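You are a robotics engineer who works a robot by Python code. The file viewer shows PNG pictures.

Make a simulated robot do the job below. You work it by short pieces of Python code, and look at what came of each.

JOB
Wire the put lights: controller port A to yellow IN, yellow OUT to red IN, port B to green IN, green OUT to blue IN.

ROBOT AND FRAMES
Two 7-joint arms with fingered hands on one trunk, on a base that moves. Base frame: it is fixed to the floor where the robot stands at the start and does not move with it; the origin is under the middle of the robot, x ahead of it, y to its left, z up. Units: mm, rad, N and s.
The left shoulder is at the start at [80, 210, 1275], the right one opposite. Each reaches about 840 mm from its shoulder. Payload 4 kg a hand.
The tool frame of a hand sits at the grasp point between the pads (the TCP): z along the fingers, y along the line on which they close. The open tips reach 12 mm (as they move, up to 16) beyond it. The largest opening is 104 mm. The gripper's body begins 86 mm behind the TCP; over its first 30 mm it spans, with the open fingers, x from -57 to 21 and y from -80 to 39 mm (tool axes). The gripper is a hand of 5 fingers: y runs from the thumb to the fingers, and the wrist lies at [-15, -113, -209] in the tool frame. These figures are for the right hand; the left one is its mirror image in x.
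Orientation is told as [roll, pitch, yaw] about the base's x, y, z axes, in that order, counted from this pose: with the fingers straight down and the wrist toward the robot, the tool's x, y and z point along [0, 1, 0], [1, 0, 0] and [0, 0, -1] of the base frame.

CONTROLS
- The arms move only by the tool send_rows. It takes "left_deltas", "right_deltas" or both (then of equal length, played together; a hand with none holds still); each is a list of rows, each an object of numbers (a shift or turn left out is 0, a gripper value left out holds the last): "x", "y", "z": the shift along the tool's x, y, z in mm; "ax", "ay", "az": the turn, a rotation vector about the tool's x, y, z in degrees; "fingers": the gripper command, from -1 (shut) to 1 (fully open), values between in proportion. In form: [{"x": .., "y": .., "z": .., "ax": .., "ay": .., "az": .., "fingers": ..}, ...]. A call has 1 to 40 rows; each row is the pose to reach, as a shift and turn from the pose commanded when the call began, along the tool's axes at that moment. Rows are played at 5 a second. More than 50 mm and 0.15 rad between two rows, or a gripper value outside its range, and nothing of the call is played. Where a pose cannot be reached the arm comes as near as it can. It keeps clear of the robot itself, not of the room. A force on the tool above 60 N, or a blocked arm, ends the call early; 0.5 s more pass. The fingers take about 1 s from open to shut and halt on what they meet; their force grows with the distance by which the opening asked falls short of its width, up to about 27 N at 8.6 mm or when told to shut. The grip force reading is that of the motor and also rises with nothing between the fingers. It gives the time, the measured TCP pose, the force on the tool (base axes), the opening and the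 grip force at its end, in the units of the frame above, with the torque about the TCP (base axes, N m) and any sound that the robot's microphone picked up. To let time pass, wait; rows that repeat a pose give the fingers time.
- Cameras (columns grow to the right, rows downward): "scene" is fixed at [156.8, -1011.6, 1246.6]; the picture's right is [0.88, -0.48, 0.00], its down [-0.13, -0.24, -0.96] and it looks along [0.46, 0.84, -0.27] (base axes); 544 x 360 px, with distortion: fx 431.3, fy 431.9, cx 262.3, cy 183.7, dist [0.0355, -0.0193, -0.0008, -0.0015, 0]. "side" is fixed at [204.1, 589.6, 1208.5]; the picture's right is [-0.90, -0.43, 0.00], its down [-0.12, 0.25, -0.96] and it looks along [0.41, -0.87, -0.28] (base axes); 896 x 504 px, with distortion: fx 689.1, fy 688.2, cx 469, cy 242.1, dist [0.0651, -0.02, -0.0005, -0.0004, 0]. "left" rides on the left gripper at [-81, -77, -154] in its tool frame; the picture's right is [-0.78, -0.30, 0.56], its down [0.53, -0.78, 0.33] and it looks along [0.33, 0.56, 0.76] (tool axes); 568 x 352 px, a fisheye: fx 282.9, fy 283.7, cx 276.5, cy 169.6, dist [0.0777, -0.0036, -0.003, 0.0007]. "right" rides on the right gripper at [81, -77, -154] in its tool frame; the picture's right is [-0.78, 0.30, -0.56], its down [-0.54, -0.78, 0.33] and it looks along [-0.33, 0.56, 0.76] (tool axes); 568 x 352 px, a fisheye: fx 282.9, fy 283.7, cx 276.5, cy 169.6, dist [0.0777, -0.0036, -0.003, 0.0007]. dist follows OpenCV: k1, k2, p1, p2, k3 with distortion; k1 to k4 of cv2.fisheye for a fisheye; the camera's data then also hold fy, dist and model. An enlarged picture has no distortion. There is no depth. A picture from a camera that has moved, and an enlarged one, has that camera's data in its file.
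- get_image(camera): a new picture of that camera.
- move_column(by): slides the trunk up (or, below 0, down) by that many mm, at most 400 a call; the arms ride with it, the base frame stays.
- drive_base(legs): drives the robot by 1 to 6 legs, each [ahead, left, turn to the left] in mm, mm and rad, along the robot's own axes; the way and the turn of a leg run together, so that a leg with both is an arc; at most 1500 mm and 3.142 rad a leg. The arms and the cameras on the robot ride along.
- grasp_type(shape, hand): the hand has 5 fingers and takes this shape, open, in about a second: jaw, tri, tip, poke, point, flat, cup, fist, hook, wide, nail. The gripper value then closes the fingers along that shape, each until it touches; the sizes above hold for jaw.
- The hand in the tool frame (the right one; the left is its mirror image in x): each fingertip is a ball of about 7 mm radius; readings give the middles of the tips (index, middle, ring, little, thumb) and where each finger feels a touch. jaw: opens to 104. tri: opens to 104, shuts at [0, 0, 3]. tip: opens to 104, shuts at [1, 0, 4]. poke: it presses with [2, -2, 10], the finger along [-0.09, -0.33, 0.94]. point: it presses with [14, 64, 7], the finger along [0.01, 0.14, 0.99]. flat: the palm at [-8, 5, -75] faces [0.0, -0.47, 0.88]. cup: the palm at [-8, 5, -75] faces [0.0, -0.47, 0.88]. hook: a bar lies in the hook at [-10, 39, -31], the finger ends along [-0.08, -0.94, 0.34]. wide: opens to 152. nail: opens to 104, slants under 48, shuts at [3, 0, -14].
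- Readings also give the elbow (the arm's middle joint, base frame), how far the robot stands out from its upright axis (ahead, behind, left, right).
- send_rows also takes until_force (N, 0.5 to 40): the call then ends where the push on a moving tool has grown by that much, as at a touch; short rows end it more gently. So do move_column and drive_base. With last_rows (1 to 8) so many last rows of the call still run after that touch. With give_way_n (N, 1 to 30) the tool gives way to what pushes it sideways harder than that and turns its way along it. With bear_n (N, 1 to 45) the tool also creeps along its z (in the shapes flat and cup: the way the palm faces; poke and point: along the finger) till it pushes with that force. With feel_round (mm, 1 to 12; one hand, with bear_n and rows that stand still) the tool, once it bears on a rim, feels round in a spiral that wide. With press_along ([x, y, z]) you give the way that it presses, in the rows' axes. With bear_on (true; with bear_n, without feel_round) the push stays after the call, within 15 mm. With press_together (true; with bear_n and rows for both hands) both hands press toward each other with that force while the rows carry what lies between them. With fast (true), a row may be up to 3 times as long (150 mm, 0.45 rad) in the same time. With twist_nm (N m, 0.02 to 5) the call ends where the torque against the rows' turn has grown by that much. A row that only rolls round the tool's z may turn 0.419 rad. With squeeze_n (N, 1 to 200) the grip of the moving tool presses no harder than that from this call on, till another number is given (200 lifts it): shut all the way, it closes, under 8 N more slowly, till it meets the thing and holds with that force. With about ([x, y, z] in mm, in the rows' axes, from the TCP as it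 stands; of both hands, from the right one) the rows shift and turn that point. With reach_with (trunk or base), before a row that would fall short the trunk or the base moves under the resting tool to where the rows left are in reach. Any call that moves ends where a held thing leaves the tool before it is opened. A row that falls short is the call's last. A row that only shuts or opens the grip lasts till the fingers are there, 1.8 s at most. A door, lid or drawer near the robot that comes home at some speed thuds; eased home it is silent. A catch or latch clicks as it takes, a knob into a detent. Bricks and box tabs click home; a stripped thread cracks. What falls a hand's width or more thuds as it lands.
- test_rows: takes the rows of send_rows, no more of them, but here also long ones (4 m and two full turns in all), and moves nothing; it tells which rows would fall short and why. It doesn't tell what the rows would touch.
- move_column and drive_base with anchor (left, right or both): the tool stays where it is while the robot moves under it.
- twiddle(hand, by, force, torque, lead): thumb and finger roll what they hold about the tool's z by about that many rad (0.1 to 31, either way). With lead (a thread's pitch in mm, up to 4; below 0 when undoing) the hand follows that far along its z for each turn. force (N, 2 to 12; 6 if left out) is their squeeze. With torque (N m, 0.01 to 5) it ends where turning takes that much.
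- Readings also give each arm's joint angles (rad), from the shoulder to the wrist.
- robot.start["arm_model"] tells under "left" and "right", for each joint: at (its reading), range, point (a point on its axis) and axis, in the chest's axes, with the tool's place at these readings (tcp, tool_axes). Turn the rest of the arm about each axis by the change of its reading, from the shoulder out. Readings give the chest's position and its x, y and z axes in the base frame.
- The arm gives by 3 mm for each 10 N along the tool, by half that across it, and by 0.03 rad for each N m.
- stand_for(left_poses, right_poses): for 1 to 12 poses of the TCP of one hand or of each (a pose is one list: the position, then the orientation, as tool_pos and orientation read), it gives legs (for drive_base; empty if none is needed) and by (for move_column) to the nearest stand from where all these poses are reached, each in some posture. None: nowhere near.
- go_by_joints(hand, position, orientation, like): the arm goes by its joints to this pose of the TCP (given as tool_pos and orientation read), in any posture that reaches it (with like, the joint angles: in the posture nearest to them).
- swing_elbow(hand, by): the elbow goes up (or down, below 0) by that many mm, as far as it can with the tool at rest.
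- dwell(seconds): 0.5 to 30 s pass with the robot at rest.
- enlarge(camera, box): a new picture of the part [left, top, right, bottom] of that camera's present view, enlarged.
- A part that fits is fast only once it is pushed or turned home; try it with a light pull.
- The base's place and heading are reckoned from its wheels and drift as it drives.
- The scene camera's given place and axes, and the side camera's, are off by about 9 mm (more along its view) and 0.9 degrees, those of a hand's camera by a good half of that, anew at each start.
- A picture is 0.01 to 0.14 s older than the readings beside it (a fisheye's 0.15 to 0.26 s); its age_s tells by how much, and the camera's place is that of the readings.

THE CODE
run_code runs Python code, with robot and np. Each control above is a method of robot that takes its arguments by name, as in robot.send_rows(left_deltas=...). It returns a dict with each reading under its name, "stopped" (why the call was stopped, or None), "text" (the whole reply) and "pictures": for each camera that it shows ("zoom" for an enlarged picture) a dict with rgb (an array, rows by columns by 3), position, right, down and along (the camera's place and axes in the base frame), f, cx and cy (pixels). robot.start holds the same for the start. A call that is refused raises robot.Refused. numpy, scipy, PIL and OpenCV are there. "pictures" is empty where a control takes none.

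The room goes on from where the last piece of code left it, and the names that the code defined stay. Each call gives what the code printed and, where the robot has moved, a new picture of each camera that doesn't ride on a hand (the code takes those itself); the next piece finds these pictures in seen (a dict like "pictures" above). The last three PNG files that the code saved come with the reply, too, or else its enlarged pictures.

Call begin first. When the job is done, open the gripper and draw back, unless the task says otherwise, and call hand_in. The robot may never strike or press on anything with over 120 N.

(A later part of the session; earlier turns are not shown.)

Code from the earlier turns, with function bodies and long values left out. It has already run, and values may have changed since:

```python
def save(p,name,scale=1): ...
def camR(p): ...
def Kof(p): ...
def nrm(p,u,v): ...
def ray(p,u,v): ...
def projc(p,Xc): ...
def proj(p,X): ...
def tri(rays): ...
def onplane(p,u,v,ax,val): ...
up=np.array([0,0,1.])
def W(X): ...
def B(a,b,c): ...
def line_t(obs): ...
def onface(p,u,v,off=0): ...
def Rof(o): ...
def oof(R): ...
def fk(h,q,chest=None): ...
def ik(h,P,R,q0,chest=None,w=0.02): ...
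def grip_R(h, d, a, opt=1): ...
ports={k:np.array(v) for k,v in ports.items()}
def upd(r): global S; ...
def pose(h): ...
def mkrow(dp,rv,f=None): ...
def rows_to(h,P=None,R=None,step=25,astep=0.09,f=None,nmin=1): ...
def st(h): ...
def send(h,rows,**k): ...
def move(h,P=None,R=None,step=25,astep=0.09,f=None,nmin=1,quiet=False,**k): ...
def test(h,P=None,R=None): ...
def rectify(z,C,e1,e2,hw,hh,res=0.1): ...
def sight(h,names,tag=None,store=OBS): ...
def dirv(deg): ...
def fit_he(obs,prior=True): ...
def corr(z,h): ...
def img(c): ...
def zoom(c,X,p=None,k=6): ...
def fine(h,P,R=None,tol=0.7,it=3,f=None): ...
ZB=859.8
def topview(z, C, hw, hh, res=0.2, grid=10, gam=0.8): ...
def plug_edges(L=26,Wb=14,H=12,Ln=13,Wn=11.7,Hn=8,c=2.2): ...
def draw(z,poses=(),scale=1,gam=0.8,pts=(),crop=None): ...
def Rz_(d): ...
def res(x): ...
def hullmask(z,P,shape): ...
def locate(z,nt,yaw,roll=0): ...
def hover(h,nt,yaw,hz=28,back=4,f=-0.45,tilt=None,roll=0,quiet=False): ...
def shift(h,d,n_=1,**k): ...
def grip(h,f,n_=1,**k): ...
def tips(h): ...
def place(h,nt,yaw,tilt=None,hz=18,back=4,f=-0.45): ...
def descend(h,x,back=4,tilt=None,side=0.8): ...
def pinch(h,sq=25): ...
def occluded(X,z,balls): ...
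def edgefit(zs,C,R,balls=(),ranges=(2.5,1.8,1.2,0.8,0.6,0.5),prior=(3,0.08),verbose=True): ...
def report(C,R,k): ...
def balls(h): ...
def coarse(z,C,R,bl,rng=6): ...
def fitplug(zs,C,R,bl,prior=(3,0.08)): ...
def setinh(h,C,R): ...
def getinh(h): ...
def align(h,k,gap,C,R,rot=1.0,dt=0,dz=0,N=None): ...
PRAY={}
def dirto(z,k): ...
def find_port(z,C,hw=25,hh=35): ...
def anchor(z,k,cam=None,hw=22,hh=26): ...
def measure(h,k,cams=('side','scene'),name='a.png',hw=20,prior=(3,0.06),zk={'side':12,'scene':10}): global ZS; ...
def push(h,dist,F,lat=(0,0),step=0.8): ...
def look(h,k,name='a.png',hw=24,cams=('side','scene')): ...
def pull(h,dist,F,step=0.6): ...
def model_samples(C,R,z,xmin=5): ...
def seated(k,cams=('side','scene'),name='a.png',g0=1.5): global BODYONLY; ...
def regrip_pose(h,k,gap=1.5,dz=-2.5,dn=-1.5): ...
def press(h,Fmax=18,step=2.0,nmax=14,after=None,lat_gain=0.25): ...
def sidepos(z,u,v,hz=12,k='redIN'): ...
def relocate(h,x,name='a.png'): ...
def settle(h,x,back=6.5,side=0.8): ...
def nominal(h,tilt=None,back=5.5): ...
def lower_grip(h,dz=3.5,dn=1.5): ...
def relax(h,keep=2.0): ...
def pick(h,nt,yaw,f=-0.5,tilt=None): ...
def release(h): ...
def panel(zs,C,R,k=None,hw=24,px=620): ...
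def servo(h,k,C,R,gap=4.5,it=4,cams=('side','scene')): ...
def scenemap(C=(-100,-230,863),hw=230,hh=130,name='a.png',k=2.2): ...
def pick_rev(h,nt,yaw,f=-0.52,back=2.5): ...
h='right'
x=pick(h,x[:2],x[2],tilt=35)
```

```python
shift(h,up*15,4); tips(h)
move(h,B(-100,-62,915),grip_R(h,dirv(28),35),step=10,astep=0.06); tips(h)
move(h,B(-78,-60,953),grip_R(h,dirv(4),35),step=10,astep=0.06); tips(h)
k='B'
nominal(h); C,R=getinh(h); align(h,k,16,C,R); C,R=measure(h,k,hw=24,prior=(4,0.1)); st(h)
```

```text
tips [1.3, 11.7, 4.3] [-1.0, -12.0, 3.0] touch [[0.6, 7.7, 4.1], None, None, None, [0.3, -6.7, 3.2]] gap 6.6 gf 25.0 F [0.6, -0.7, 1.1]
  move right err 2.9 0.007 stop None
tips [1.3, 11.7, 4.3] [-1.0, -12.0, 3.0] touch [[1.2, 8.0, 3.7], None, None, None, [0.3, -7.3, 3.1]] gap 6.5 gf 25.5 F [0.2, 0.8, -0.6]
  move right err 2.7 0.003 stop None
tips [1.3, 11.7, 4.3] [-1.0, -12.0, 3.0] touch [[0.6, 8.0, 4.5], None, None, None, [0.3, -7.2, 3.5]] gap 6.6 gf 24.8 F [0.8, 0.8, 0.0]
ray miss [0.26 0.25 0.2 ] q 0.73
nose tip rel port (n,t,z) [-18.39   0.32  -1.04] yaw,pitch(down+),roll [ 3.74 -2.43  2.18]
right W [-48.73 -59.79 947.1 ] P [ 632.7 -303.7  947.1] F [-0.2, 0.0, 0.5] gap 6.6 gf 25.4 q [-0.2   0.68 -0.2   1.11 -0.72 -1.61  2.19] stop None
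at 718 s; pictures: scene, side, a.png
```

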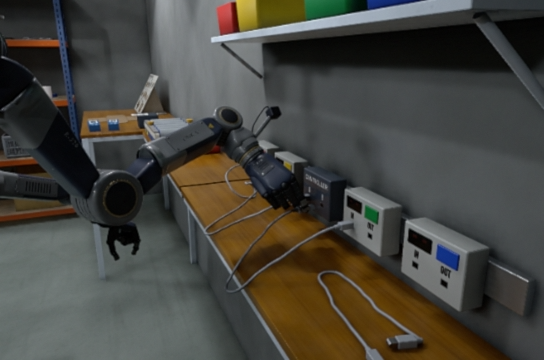

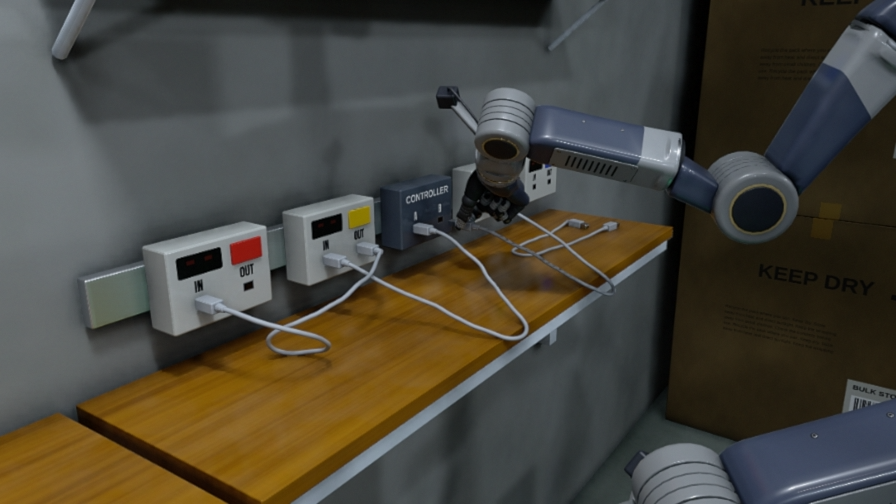

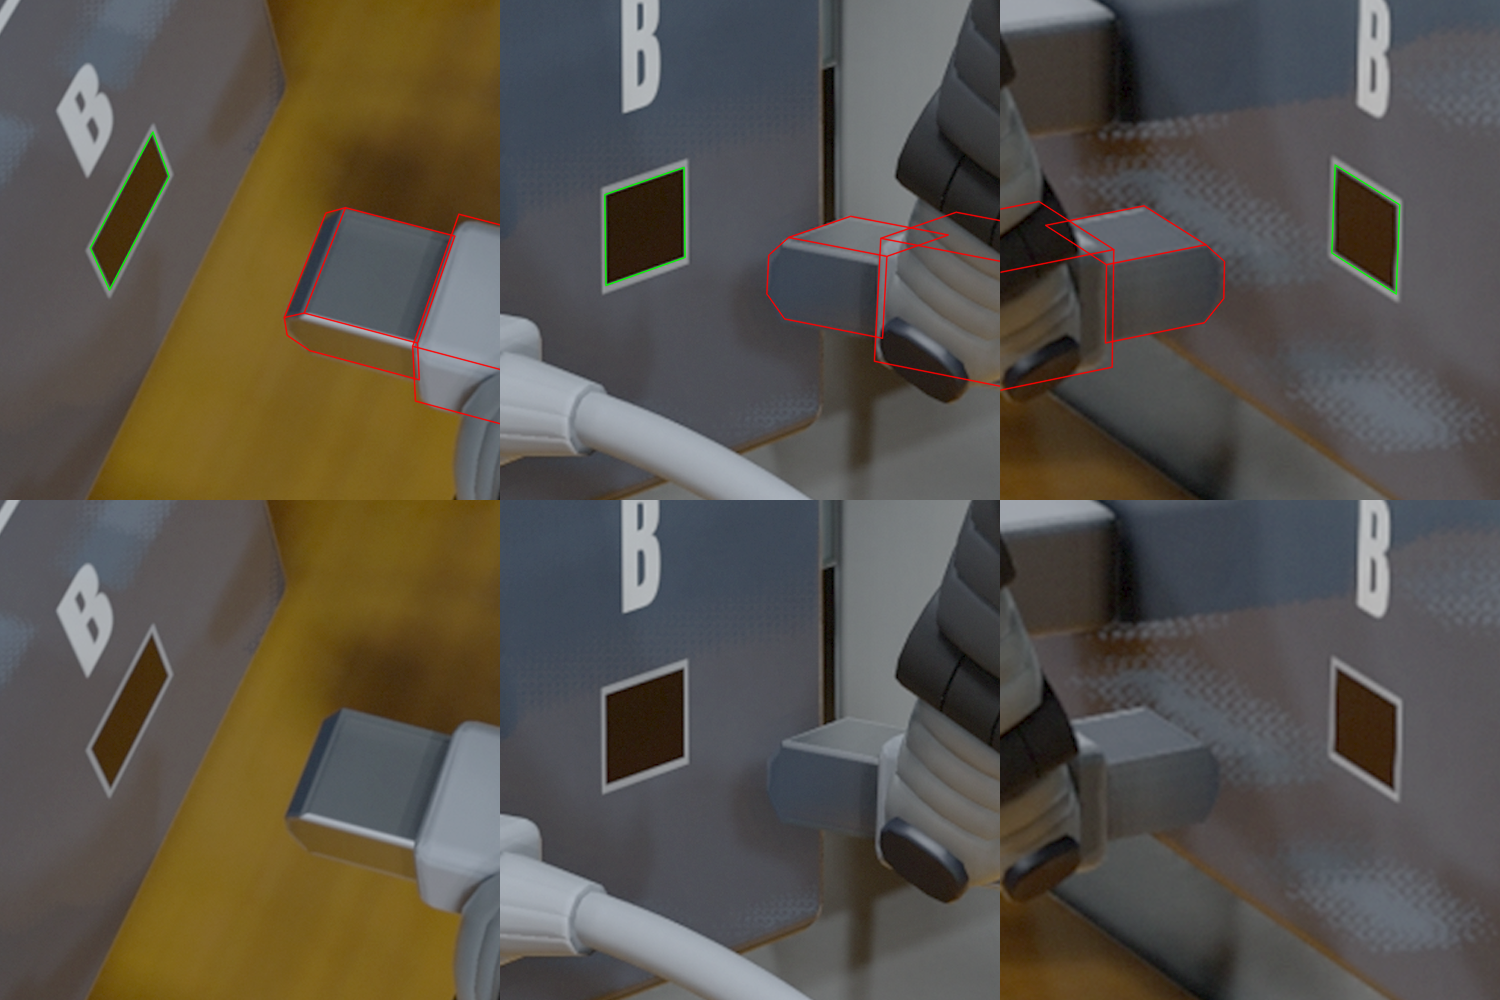

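```python
C,R,e=servo(h,k,C,R); print(e)
if abs(e[1])<0.9 and abs(e[2])<1.2:
    push(h,-e[0]+5.5,4,lat=(-e[1]*0.7,-e[2]*0.7)); look(h,k,name='b.png')
```

```text
ray miss [0.1 0.1] q 0.78
nose tip rel port (n,t,z) [-4.88 -0.54  1.94] yaw,pitch(down+),roll [-1.49 -0.37  1.97]
ray miss [0.32 0.34 0.16] q 0.64
nose tip rel port (n,t,z) [-4.32 -0.37 -0.8 ] yaw,pitch(down+),roll [-0.05 -1.01 -3.51]
ray miss [0.18 0.24 0.14] q 0.68
nose tip rel port (n,t,z) [-4.17  0.83 -0.53] yaw,pitch(down+),roll [-0.75 -0.53 -3.49]
ray miss [0.12 0.14 0.04] q 0.68
nose tip rel port (n,t,z) [-3.14  0.35  0.15] yaw,pitch(down+),roll [ 0.45 -0.25 -2.64]
[-3.14  0.35  0.15]
push [-26.54 -58.14 949.1 ] F(n,t,z) [-2.5  -1.57  0.2 ] gf 24.9 gap 6.6 | None
at 727 s; pictures: scene, side, a.png, b.png
```

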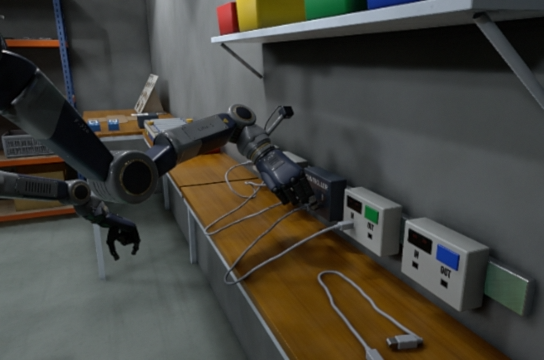

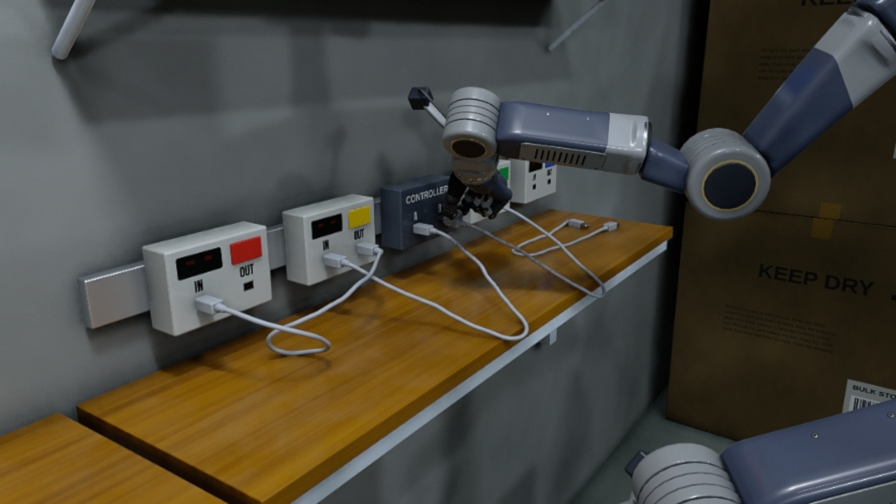

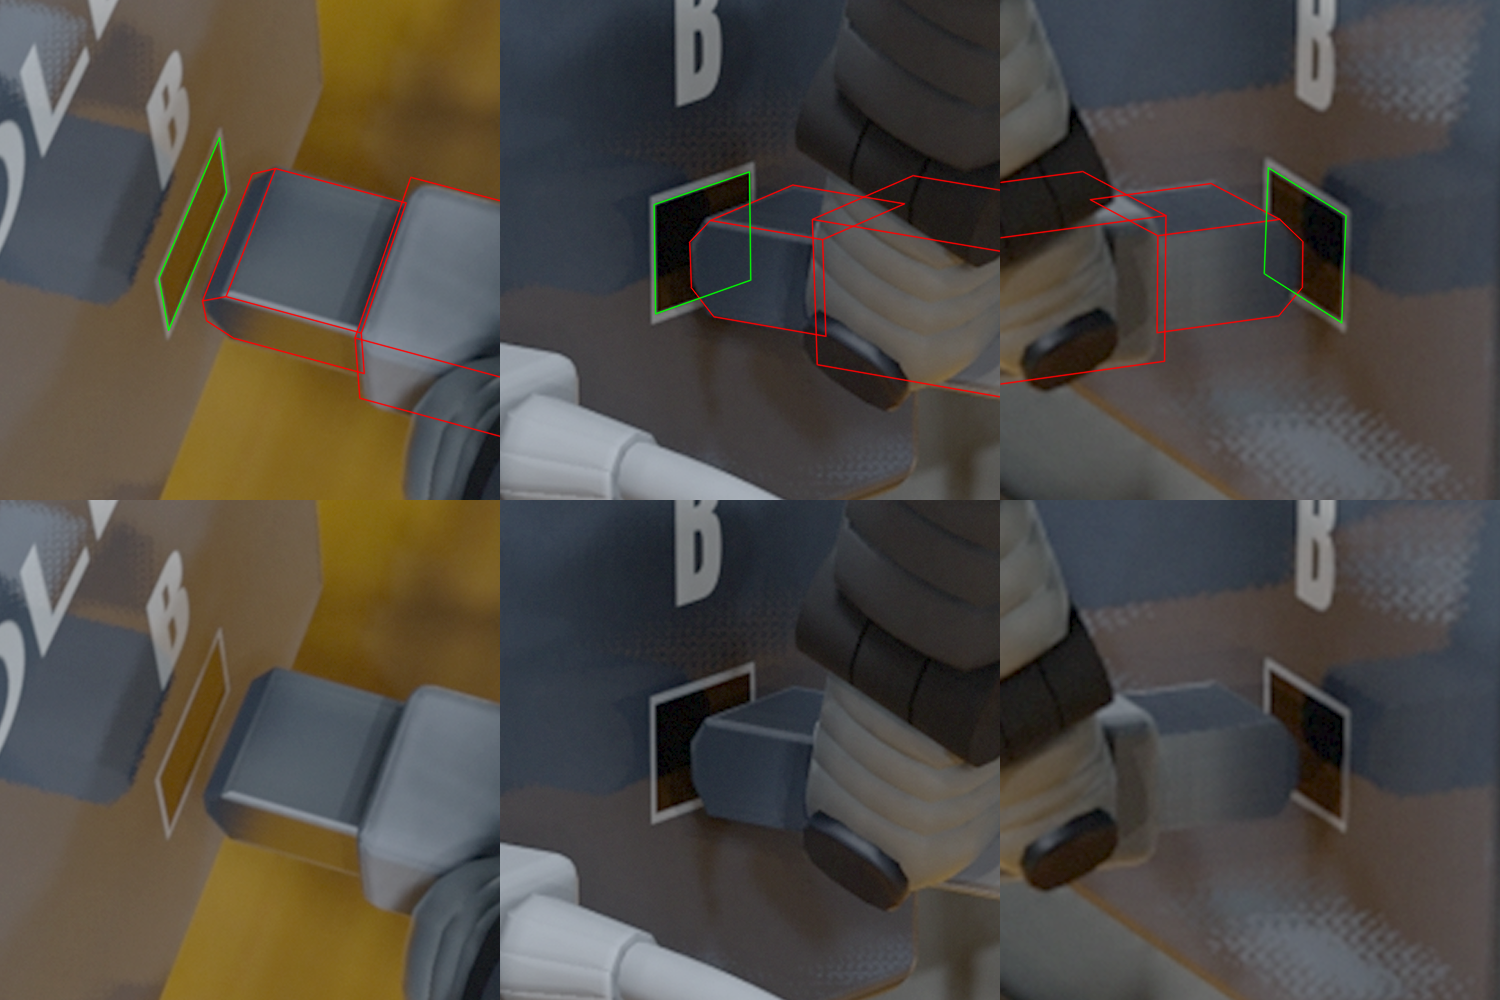

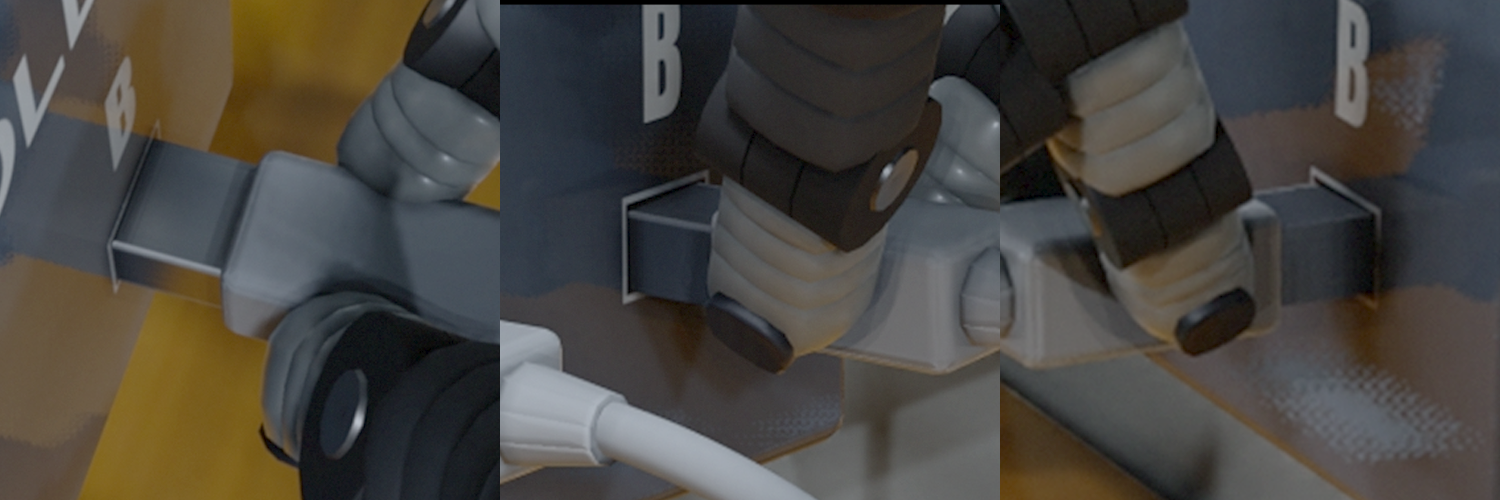

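```python
sn=press(h,11,2.0,8); look(h,k); st(h); print(sn)
```

```text
0 [-25.16 -57.94 948.1 ] [-5.13 -1.8   0.76] gap 6.2 [] 
1 [-23.12 -58.76 948.5 ] [-5.17 -0.69  1.43] gap 5.9 [] 
2 [-20.46 -58.28 950.7 ] [-7.18 -0.86  1.34] gap 5.9 [] 
3 [-20.51 -58.69 949.8 ] [-10.41  -0.53   2.03] gap 6.4 [] 
4 [-19.06 -58.89 949.4 ] [-11.06  -0.68   1.38] gap 6.1 [] 
right W [-19.06 -58.89 949.4 ] P [ 662.2 -307.   949.4] F [-11.3, 2.4, 0.6] gap 6.1 gf 24.8 q [-0.22  0.86 -0.19  0.82 -0.73 -1.61  2.24] stop None
False
at 732 s; pictures: scene, side, a.png
```

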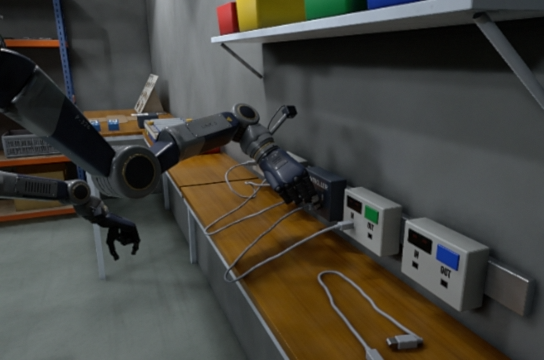

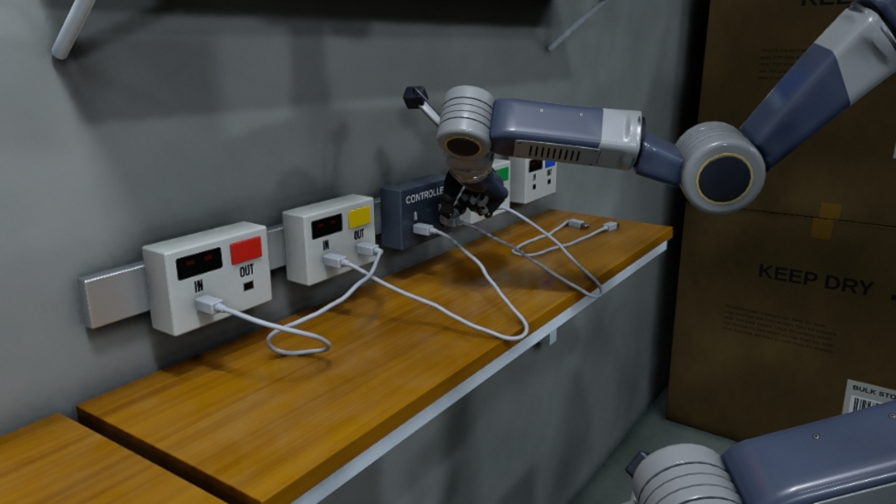

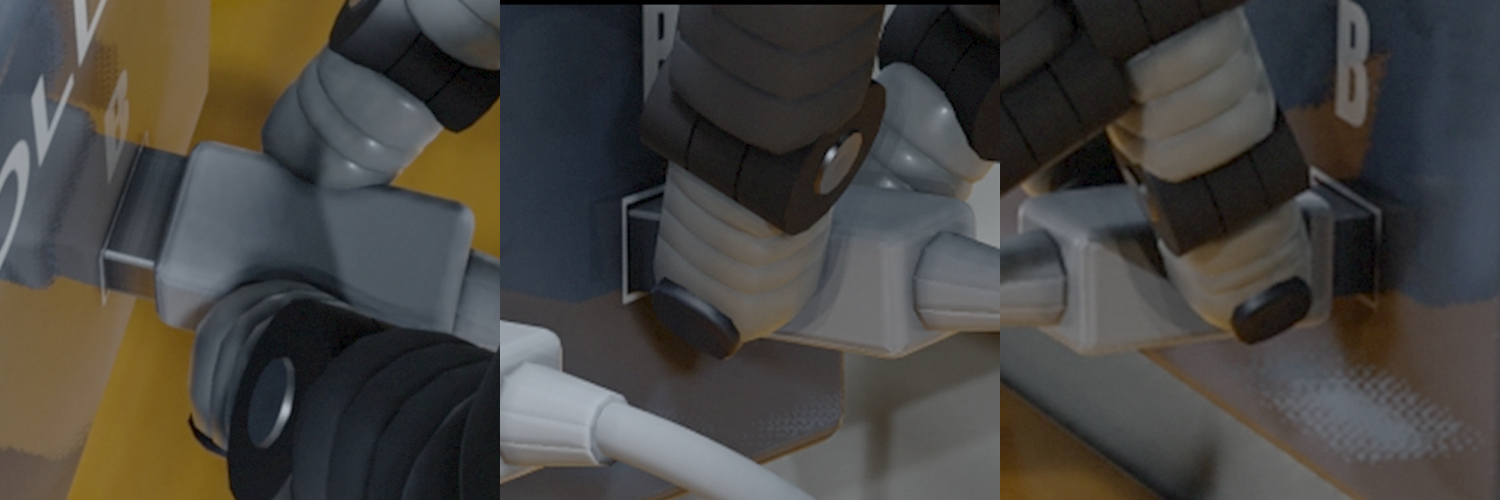

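```python
lower_grip(h,dz=3,dn=3); sn=press(h,15.5,2.2,10); look(h,k); st(h); print(sn)
```

```text
relaxed F [-0.52 -0.24 -1.29]
None None
tips [1.2, 11.4, 4.4] [0.1, -13.7, 3.1] touch [[0.6, 6.9, 4.3], None, None, None, [0.1, -8.3, 2.8]] gap 10.5 gf 7.2 F [-0.8, 0.1, 0.2]
tips [1.2, 11.4, 4.4] [0.0, -13.0, 1.9] touch [[1.3, 7.3, 3.9], None, None, None, [0.2, -8.1, 2.4]] gap 8.7 gf 24.8 F [-0.2, -0.6, 0.6]
0 [-22.98 -60.46 946.8 ] [-3.39 -0.18  0.03] gap 8.2 [] 
1 [-22.6  -59.59 947.1 ] [-7.51 -0.92 -0.06] gap 8.1 [] 
2 [-22.26 -59.85 946.6 ] [-10.16  -0.71   0.57] gap 8.0 [] 
3 [-18.6  -60.03 947.3 ] [-11.09  -0.57   0.15] gap 7.9 ['heard: snap'] 
4 [-18.68 -60.15 946.7 ] [-11.83  -0.86   0.95] gap 7.9 [] 
5 [-18.53 -59.82 946.5 ] [-14.58  -0.04   0.94] gap 7.9 [] 
6 [-15.08 -58.52 948.  ] [-17.2   -0.52   0.74] gap 7.9 [] 
right W [-15.08 -58.52 948.  ] P [ 666.2 -307.2  948. ] F [-17.1, 1.7, 1.2] gap 7.9 gf 24.9 q [-0.23  0.88 -0.19  0.77 -0.73 -1.6   2.26] stop None
True
at 749 s; pictures: scene, side, a.png
```

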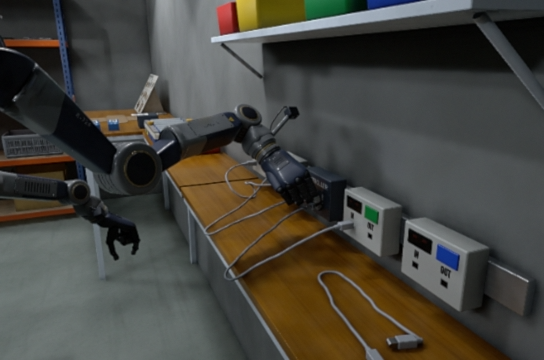

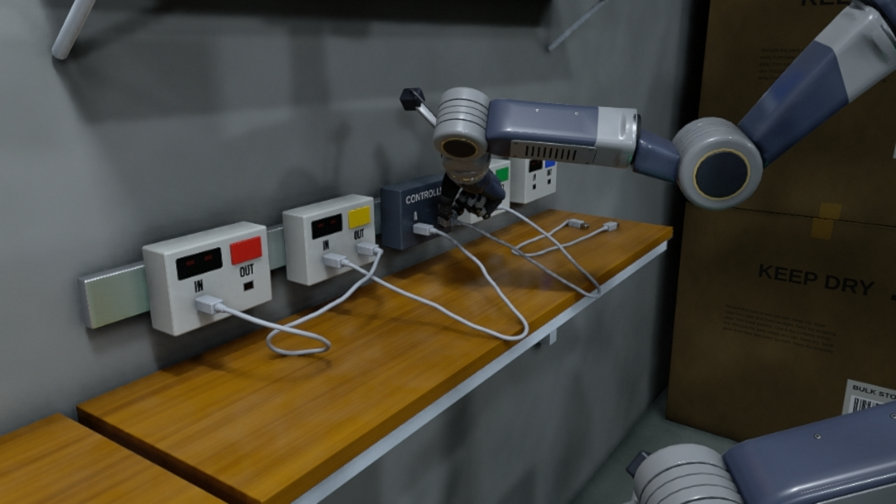

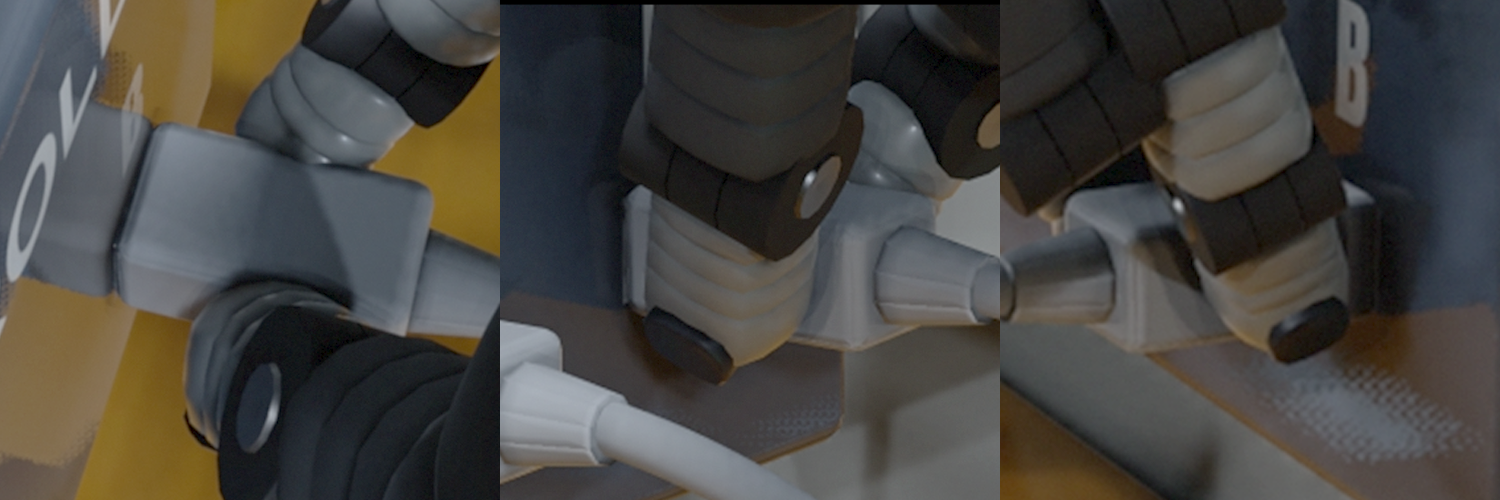

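```python
relax(h); release(h)
move(h,B(-150,-120,1050),grip_R(h,dirv(10),35),step=15,astep=0.07)
C,R=seated('B',g0=1,name='b.png')
z=anchor(zoom('side',ports['bIN'],k=12),'bIN','side'); print(('side','bIN') in PRAY)
zs=zoom('side',B(-80,-350,880),k=4); save(zs,'c.png',1.4)
z=scenemap(C=(-110,-280,863),hw=220,hh=140)
```

```text
relaxed F [-2.83  0.48  0.02]
tips [0.4, 20.9, 3.7] [-0.7, -21.2, 3.0] touch None gap 25.4 gf 0.0 F [-0.1, 0.4, 0.3]
  move right err 0.9 0.003 stop None
B gap 0.31 q 0.63
nose tip rel port (n,t,z) [12.68  1.4   0.63] yaw,pitch(down+),roll [ 1.78 -1.02 -4.35]
True
at 758 s; pictures: scene, side, b.png, c.png, a.png
```

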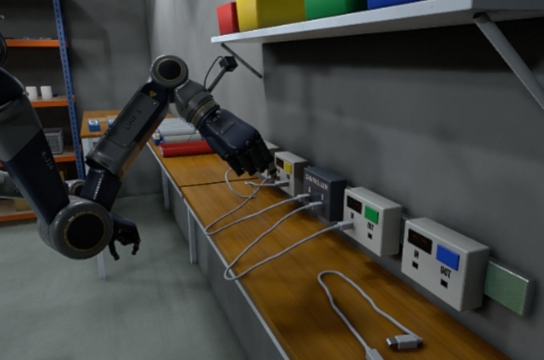

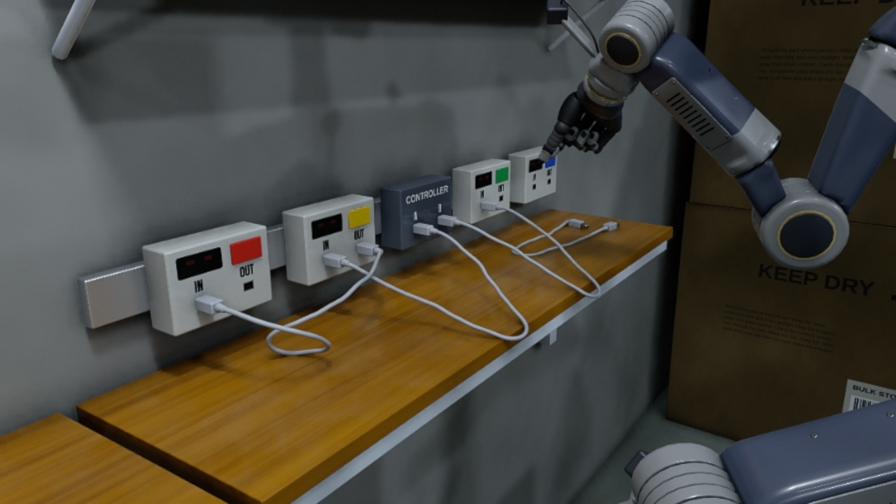

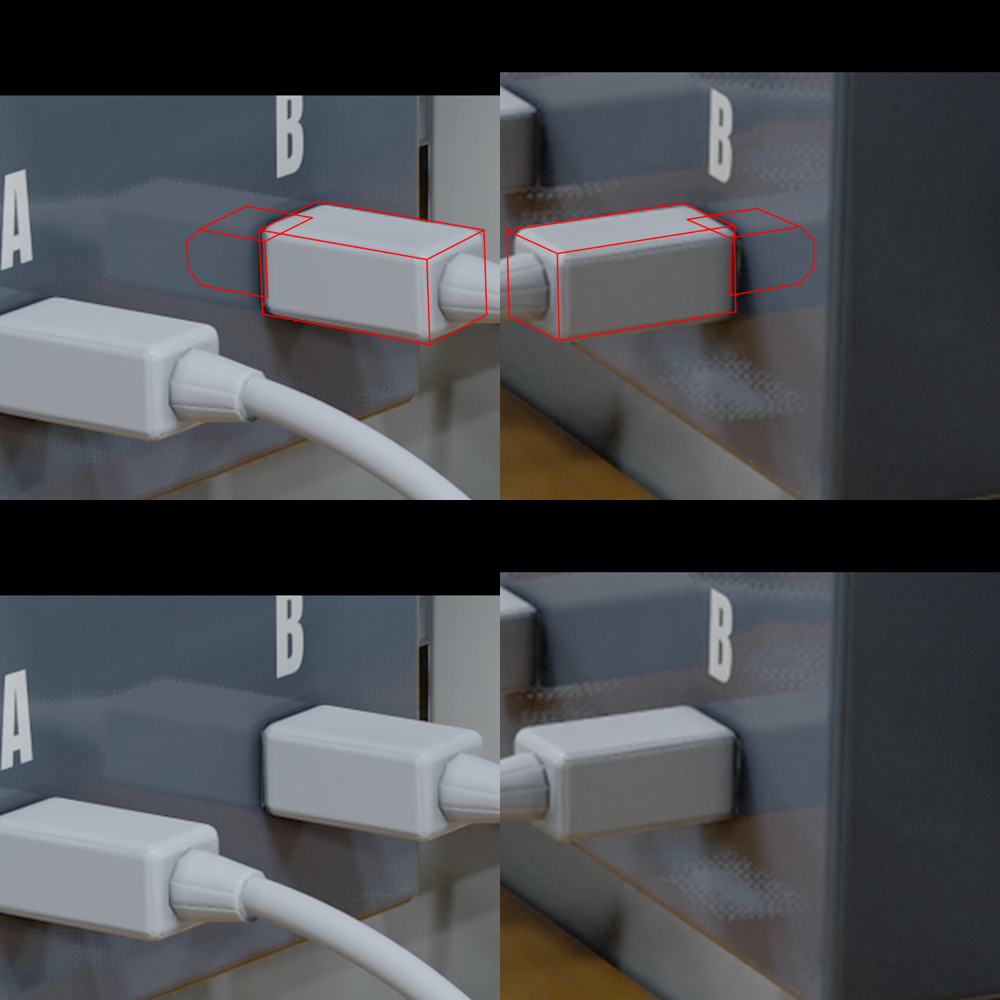

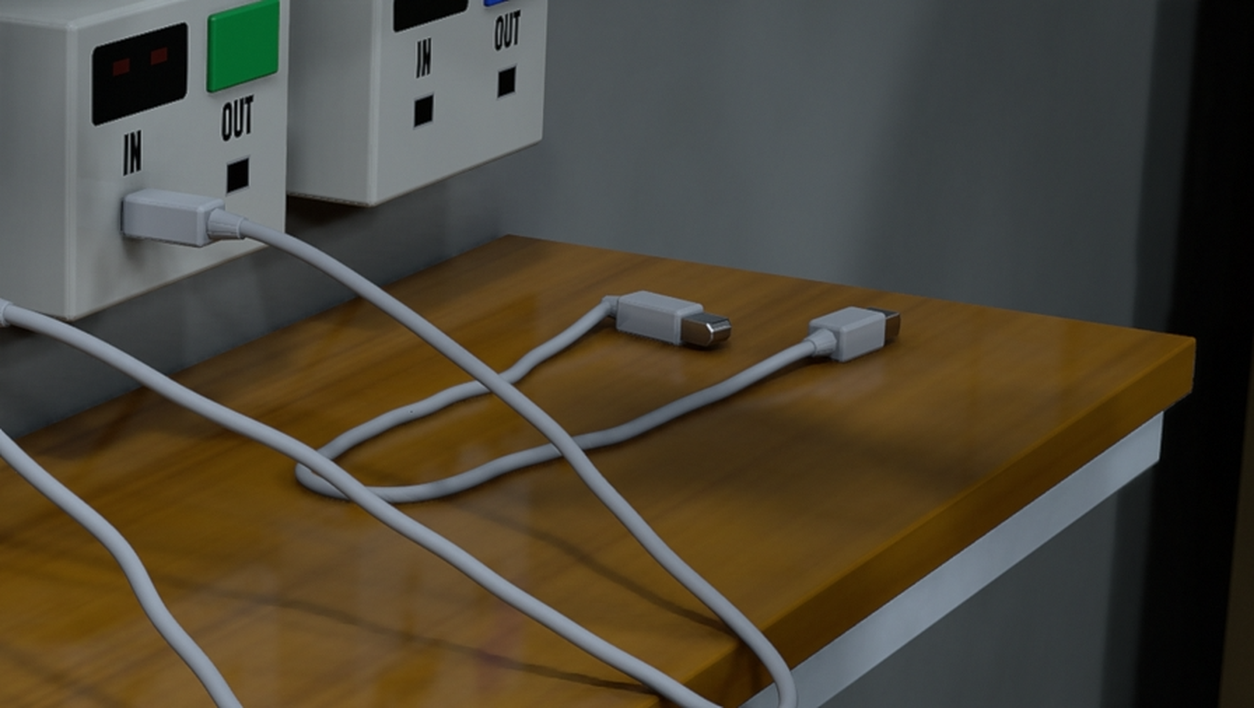

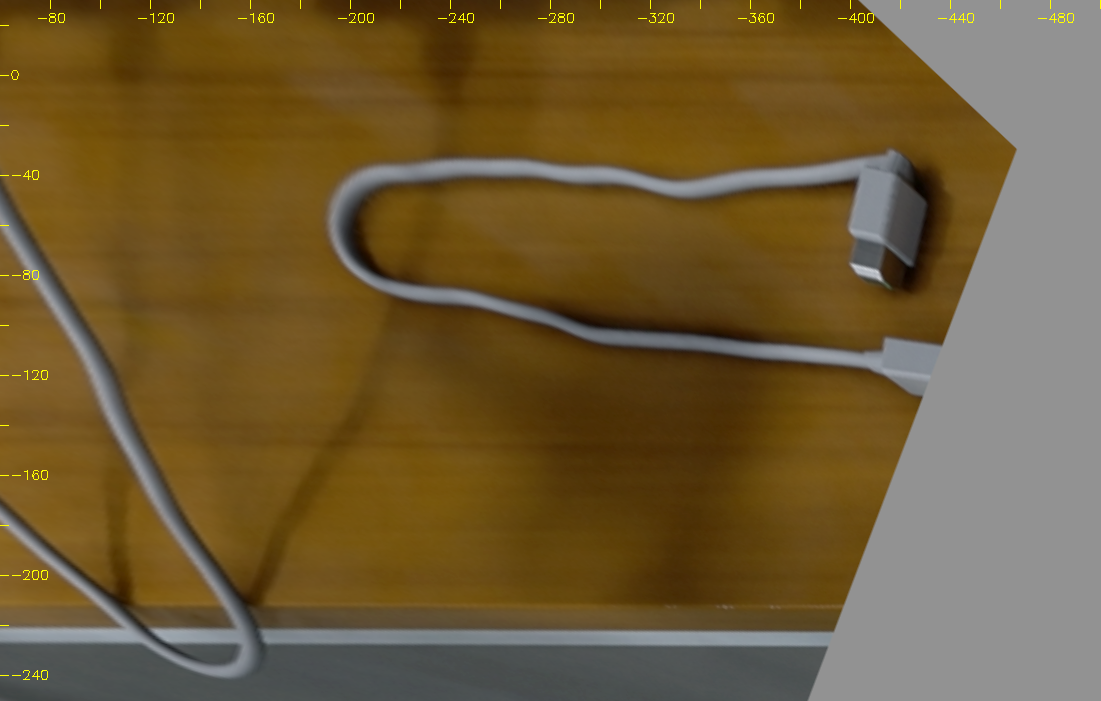

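```python
for (nn,tt,yw,tl,zz) in [(-65,-421,-10,18,ZB+45),(-57,-421,-10,18,ZB+12),(-62,-435,40,18,ZB+25),(-62,-447,85,18,ZB+12)]:
    print(nn,tt,yw); test(h,B(nn,tt,zz),grip_R(h,dirv(yw),tl))
```

```text
-65 -421 -10
every row is in reach
right fingertips at the last pose, as now bent (base frame): [[561.0, -681.0, 901.0], [545.0, -651.0, 947.0], [529.0, -642.0, 949.0], [518.0, -637.0, 953.0], [573.0, -642.0, 902.0]]
-57 -421 -10
every row is in reach
right fingertips at the last pose, as now bent (base frame): [[569.0, -682.0, 868.0], [553.0, -652.0, 914.0], [537.0, -643.0, 916.0], [526.0, -638.0, 920.0], [581.0, -643.0, 869.0]]
-62 -435 40
every row is in reach
right fingertips at the last pose, as now bent (base frame): [[579.0, -692.0, 881.0], [545.0, -685.0, 927.0], [529.0, -691.0, 929.0], [517.0, -697.0, 933.0], [557.0, -658.0, 882.0]]
-62 -447 85
every row is in reach
right fingertips at the last pose, as now bent (base frame): [[585.0, -691.0, 868.0], [556.0, -709.0, 914.0], [549.0, -726.0, 916.0], [545.0, -738.0, 920.0], [545.0, -682.0, 869.0]]
at 758 s; pictures: scene, side
```

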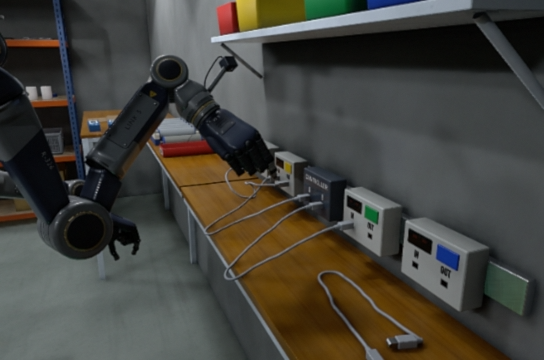

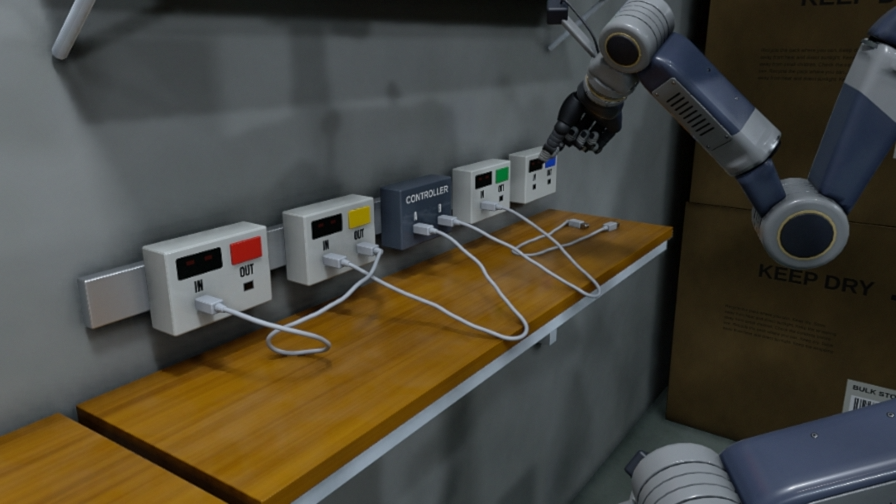

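```python
hy=-10; tl=18
move(h,B(-120,-421,1030),grip_R(h,dirv(hy),25),step=25,astep=0.07,f=-0.52)
move(h,B(-75,-421,ZB+45),grip_R(h,dirv(hy),tl),step=15,astep=0.07)
x=relocate(h,np.array([-57,-421,170.])); st(h)
p=img(h); save(p,'b.png',2)
```

```text
move right err 1.0 0.006 stop None
  move right err 4.7 0.003 stop None
plug [ -57.14 -422.97  167.59] score 1.08 in tool [ 2.32 -5.1  42.11]
right W [ -73.09 -425.31  905.1 ] P [ 556.9 -662.1  905.1] F [0.3, 0.1, -0.2] gap 24.6 gf 0.0 q [ 0.44  0.76  0.04  0.94 -0.64 -1.33  1.56] stop None
at 764 s; pictures: scene, side, a.png, b.png
```

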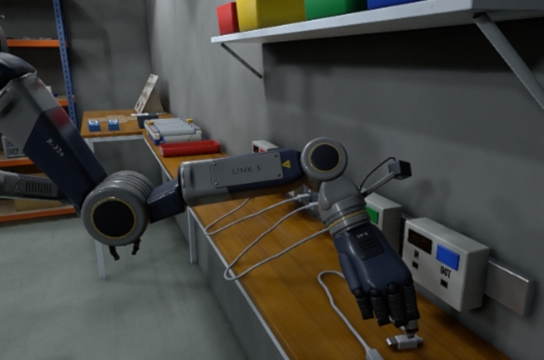

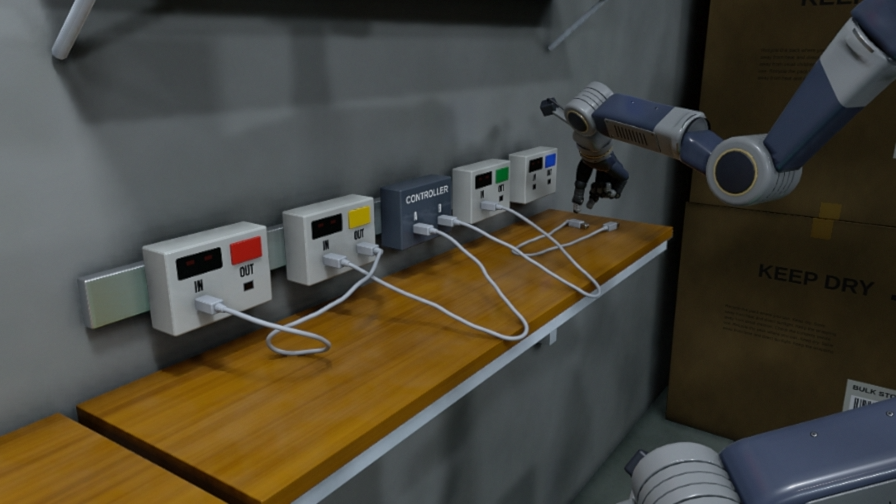

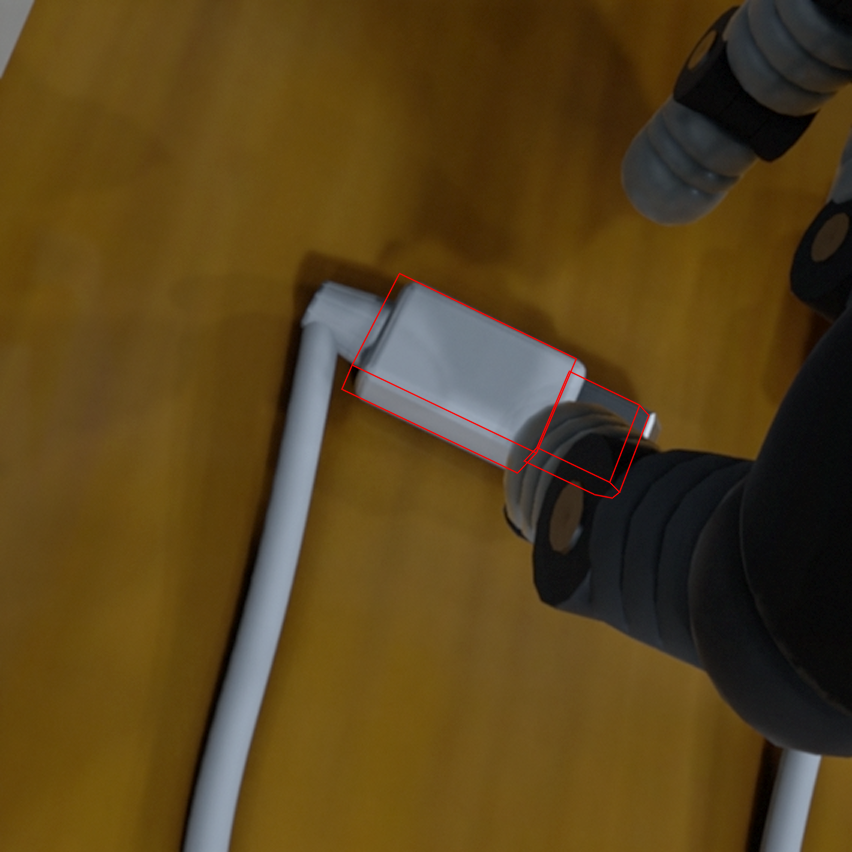

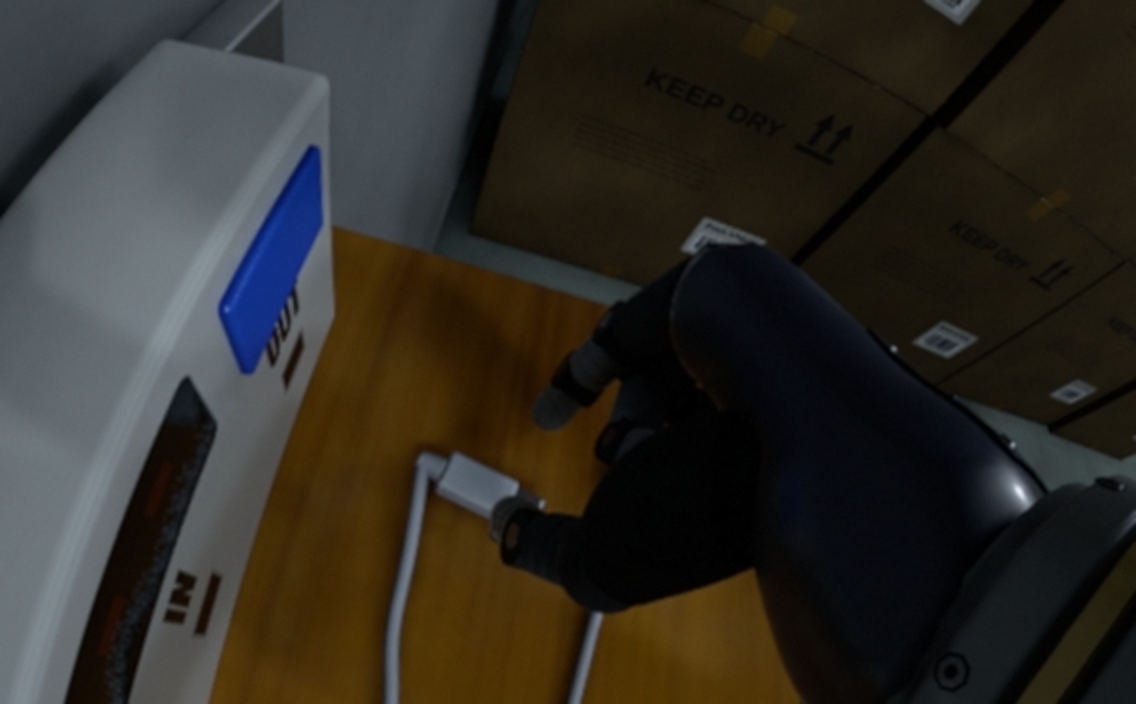

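```python
xr=x-np.array([0,0,180.])
ok=descend(h,xr,back=4,tilt=tl); print(ok)
x=relocate(h,x); st(h); tips(h)
```

```text
move right err 6.2 0.000 stop stopped in row 6 (right hand): the force on the tool changed by as much as was asked; the commanded pose now lies on the row's line, as far along as the tool got
down [ -61.29 -423.02  873.  ] target [ -61.21 -422.89  871.8 ] touch None F [0.0, -0.2, 0.8]
True
plug [ -59.49 -421.93  166.05] score 0.14 in tool [-0.34 -0.94  6.93]
right W [ -61.48 -422.44  872.5 ] P [ 568.8 -660.9  872.5] F [0.5, -0.5, -0.5] gap 24.6 gf 0.1 q [ 0.42  0.81  0.03  0.76 -0.68 -1.26  1.7 ] stop None
tips [0.4, 20.9, 3.7] [0.4, -19.0, 2.7] touch [None, None, None, None, [-5.7, -22.2, 11.8]] gap 24.6 gf 0.1 F [0.5, -0.5, -0.5]
at 769 s; pictures: scene, side, a.png
```

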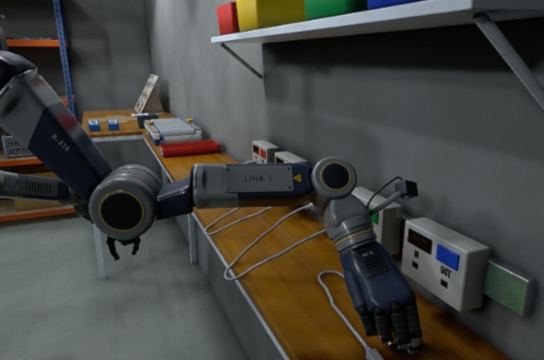

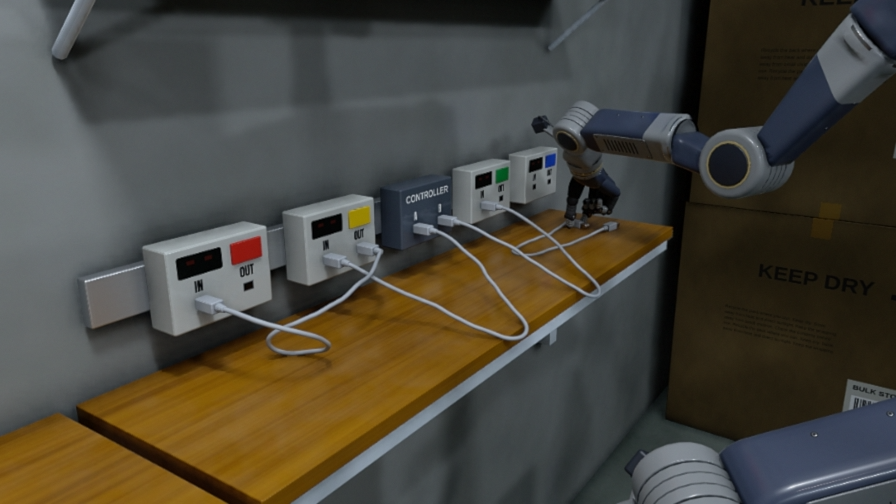

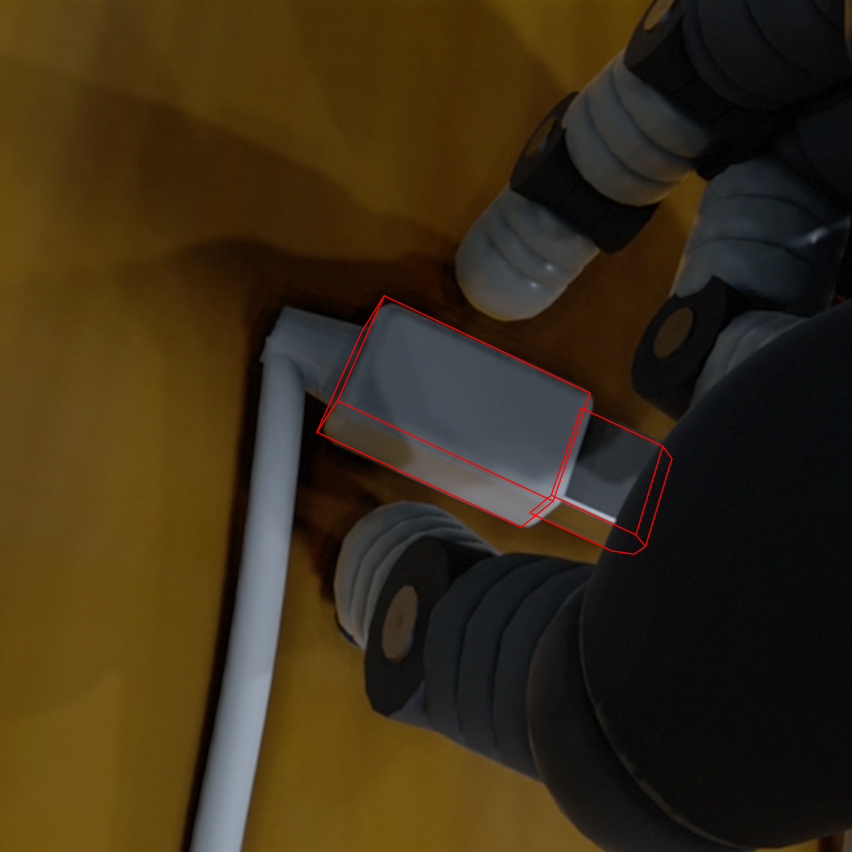

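```python
shift(h,up*0.8,2); pinch(h); shift(h,up*12,3); tips(h)
move(h,B(-66,-436,ZB+25),grip_R(h,dirv(45),tl),step=8,astep=0.07); tips(h); st(h)
test(h,B(-64,-447,ZB+12),grip_R(h,dirv(108),tl))
Pt,Rt=pose(h); save(zoom(h,Pt,k=3),'b.png',1.3)
```

```text
tips [0.8, 11.4, 3.9] [0.6, -12.7, 3.3] touch [[0.7, 7.0, 4.9], None, None, None, [-0.2, -7.9, 3.2]] gap 11.0 gf 6.4 F [0.4, 0.3, -0.8]
tips [1.0, 11.0, 4.1] [-0.1, -12.8, 2.5] touch [[1.4, 7.7, 4.5], None, None, None, [-0.1, -6.6, 3.4]] gap 7.5 gf 25.3 F [0.1, -0.6, 0.8]
tips [1.0, 11.0, 4.1] [-0.1, -12.8, 2.5] touch [[1.3, 7.4, 3.8], None, None, None, [0.1, -7.7, 2.7]] gap 7.5 gf 24.9 F [0.3, 0.2, -0.2]
  move right err 1.8 0.010 stop None
tips [1.0, 11.0, 4.1] [3.5, -11.6, 2.1] touch [[0.8, 7.7, 3.9], None, None, None, [2.6, -7.0, 3.1]] gap 7.4 gf 25.1 F [-0.3, -0.1, -0.4]
right W [ -64.52 -435.1   885.2 ] P [ 564.  -673.   885.2] F [-0.3, -0.1, -0.4] gap 7.4 gf 25.1 q [ 0.72  0.7   0.03  0.96  0.15 -0.97  0.25] stop None
right hand would fall short: row 11, 12, 13 (row 11: joint 4 at its end (1 is at the shoulder); short by 3.0 mm and 0.122 rad; no clear posture reaches the last pose from here; it does with the base 71.0 mm ahead and -71.0 to the left; it does with the tool turned by [-0.524, -0.087, 0.0] rad about the base axes; with reach_with the robot looks for a place from which the rows are in reach)
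right fingertips at the last pose, as now bent (base frame): [[573.0, -682.0, 868.0], [566.0, -712.0, 925.0], [567.0, -730.0, 927.0], [568.0, -742.0, 927.0], [550.0, -684.0, 870.0]]
at 777 s; pictures: scene, side, b.png
```

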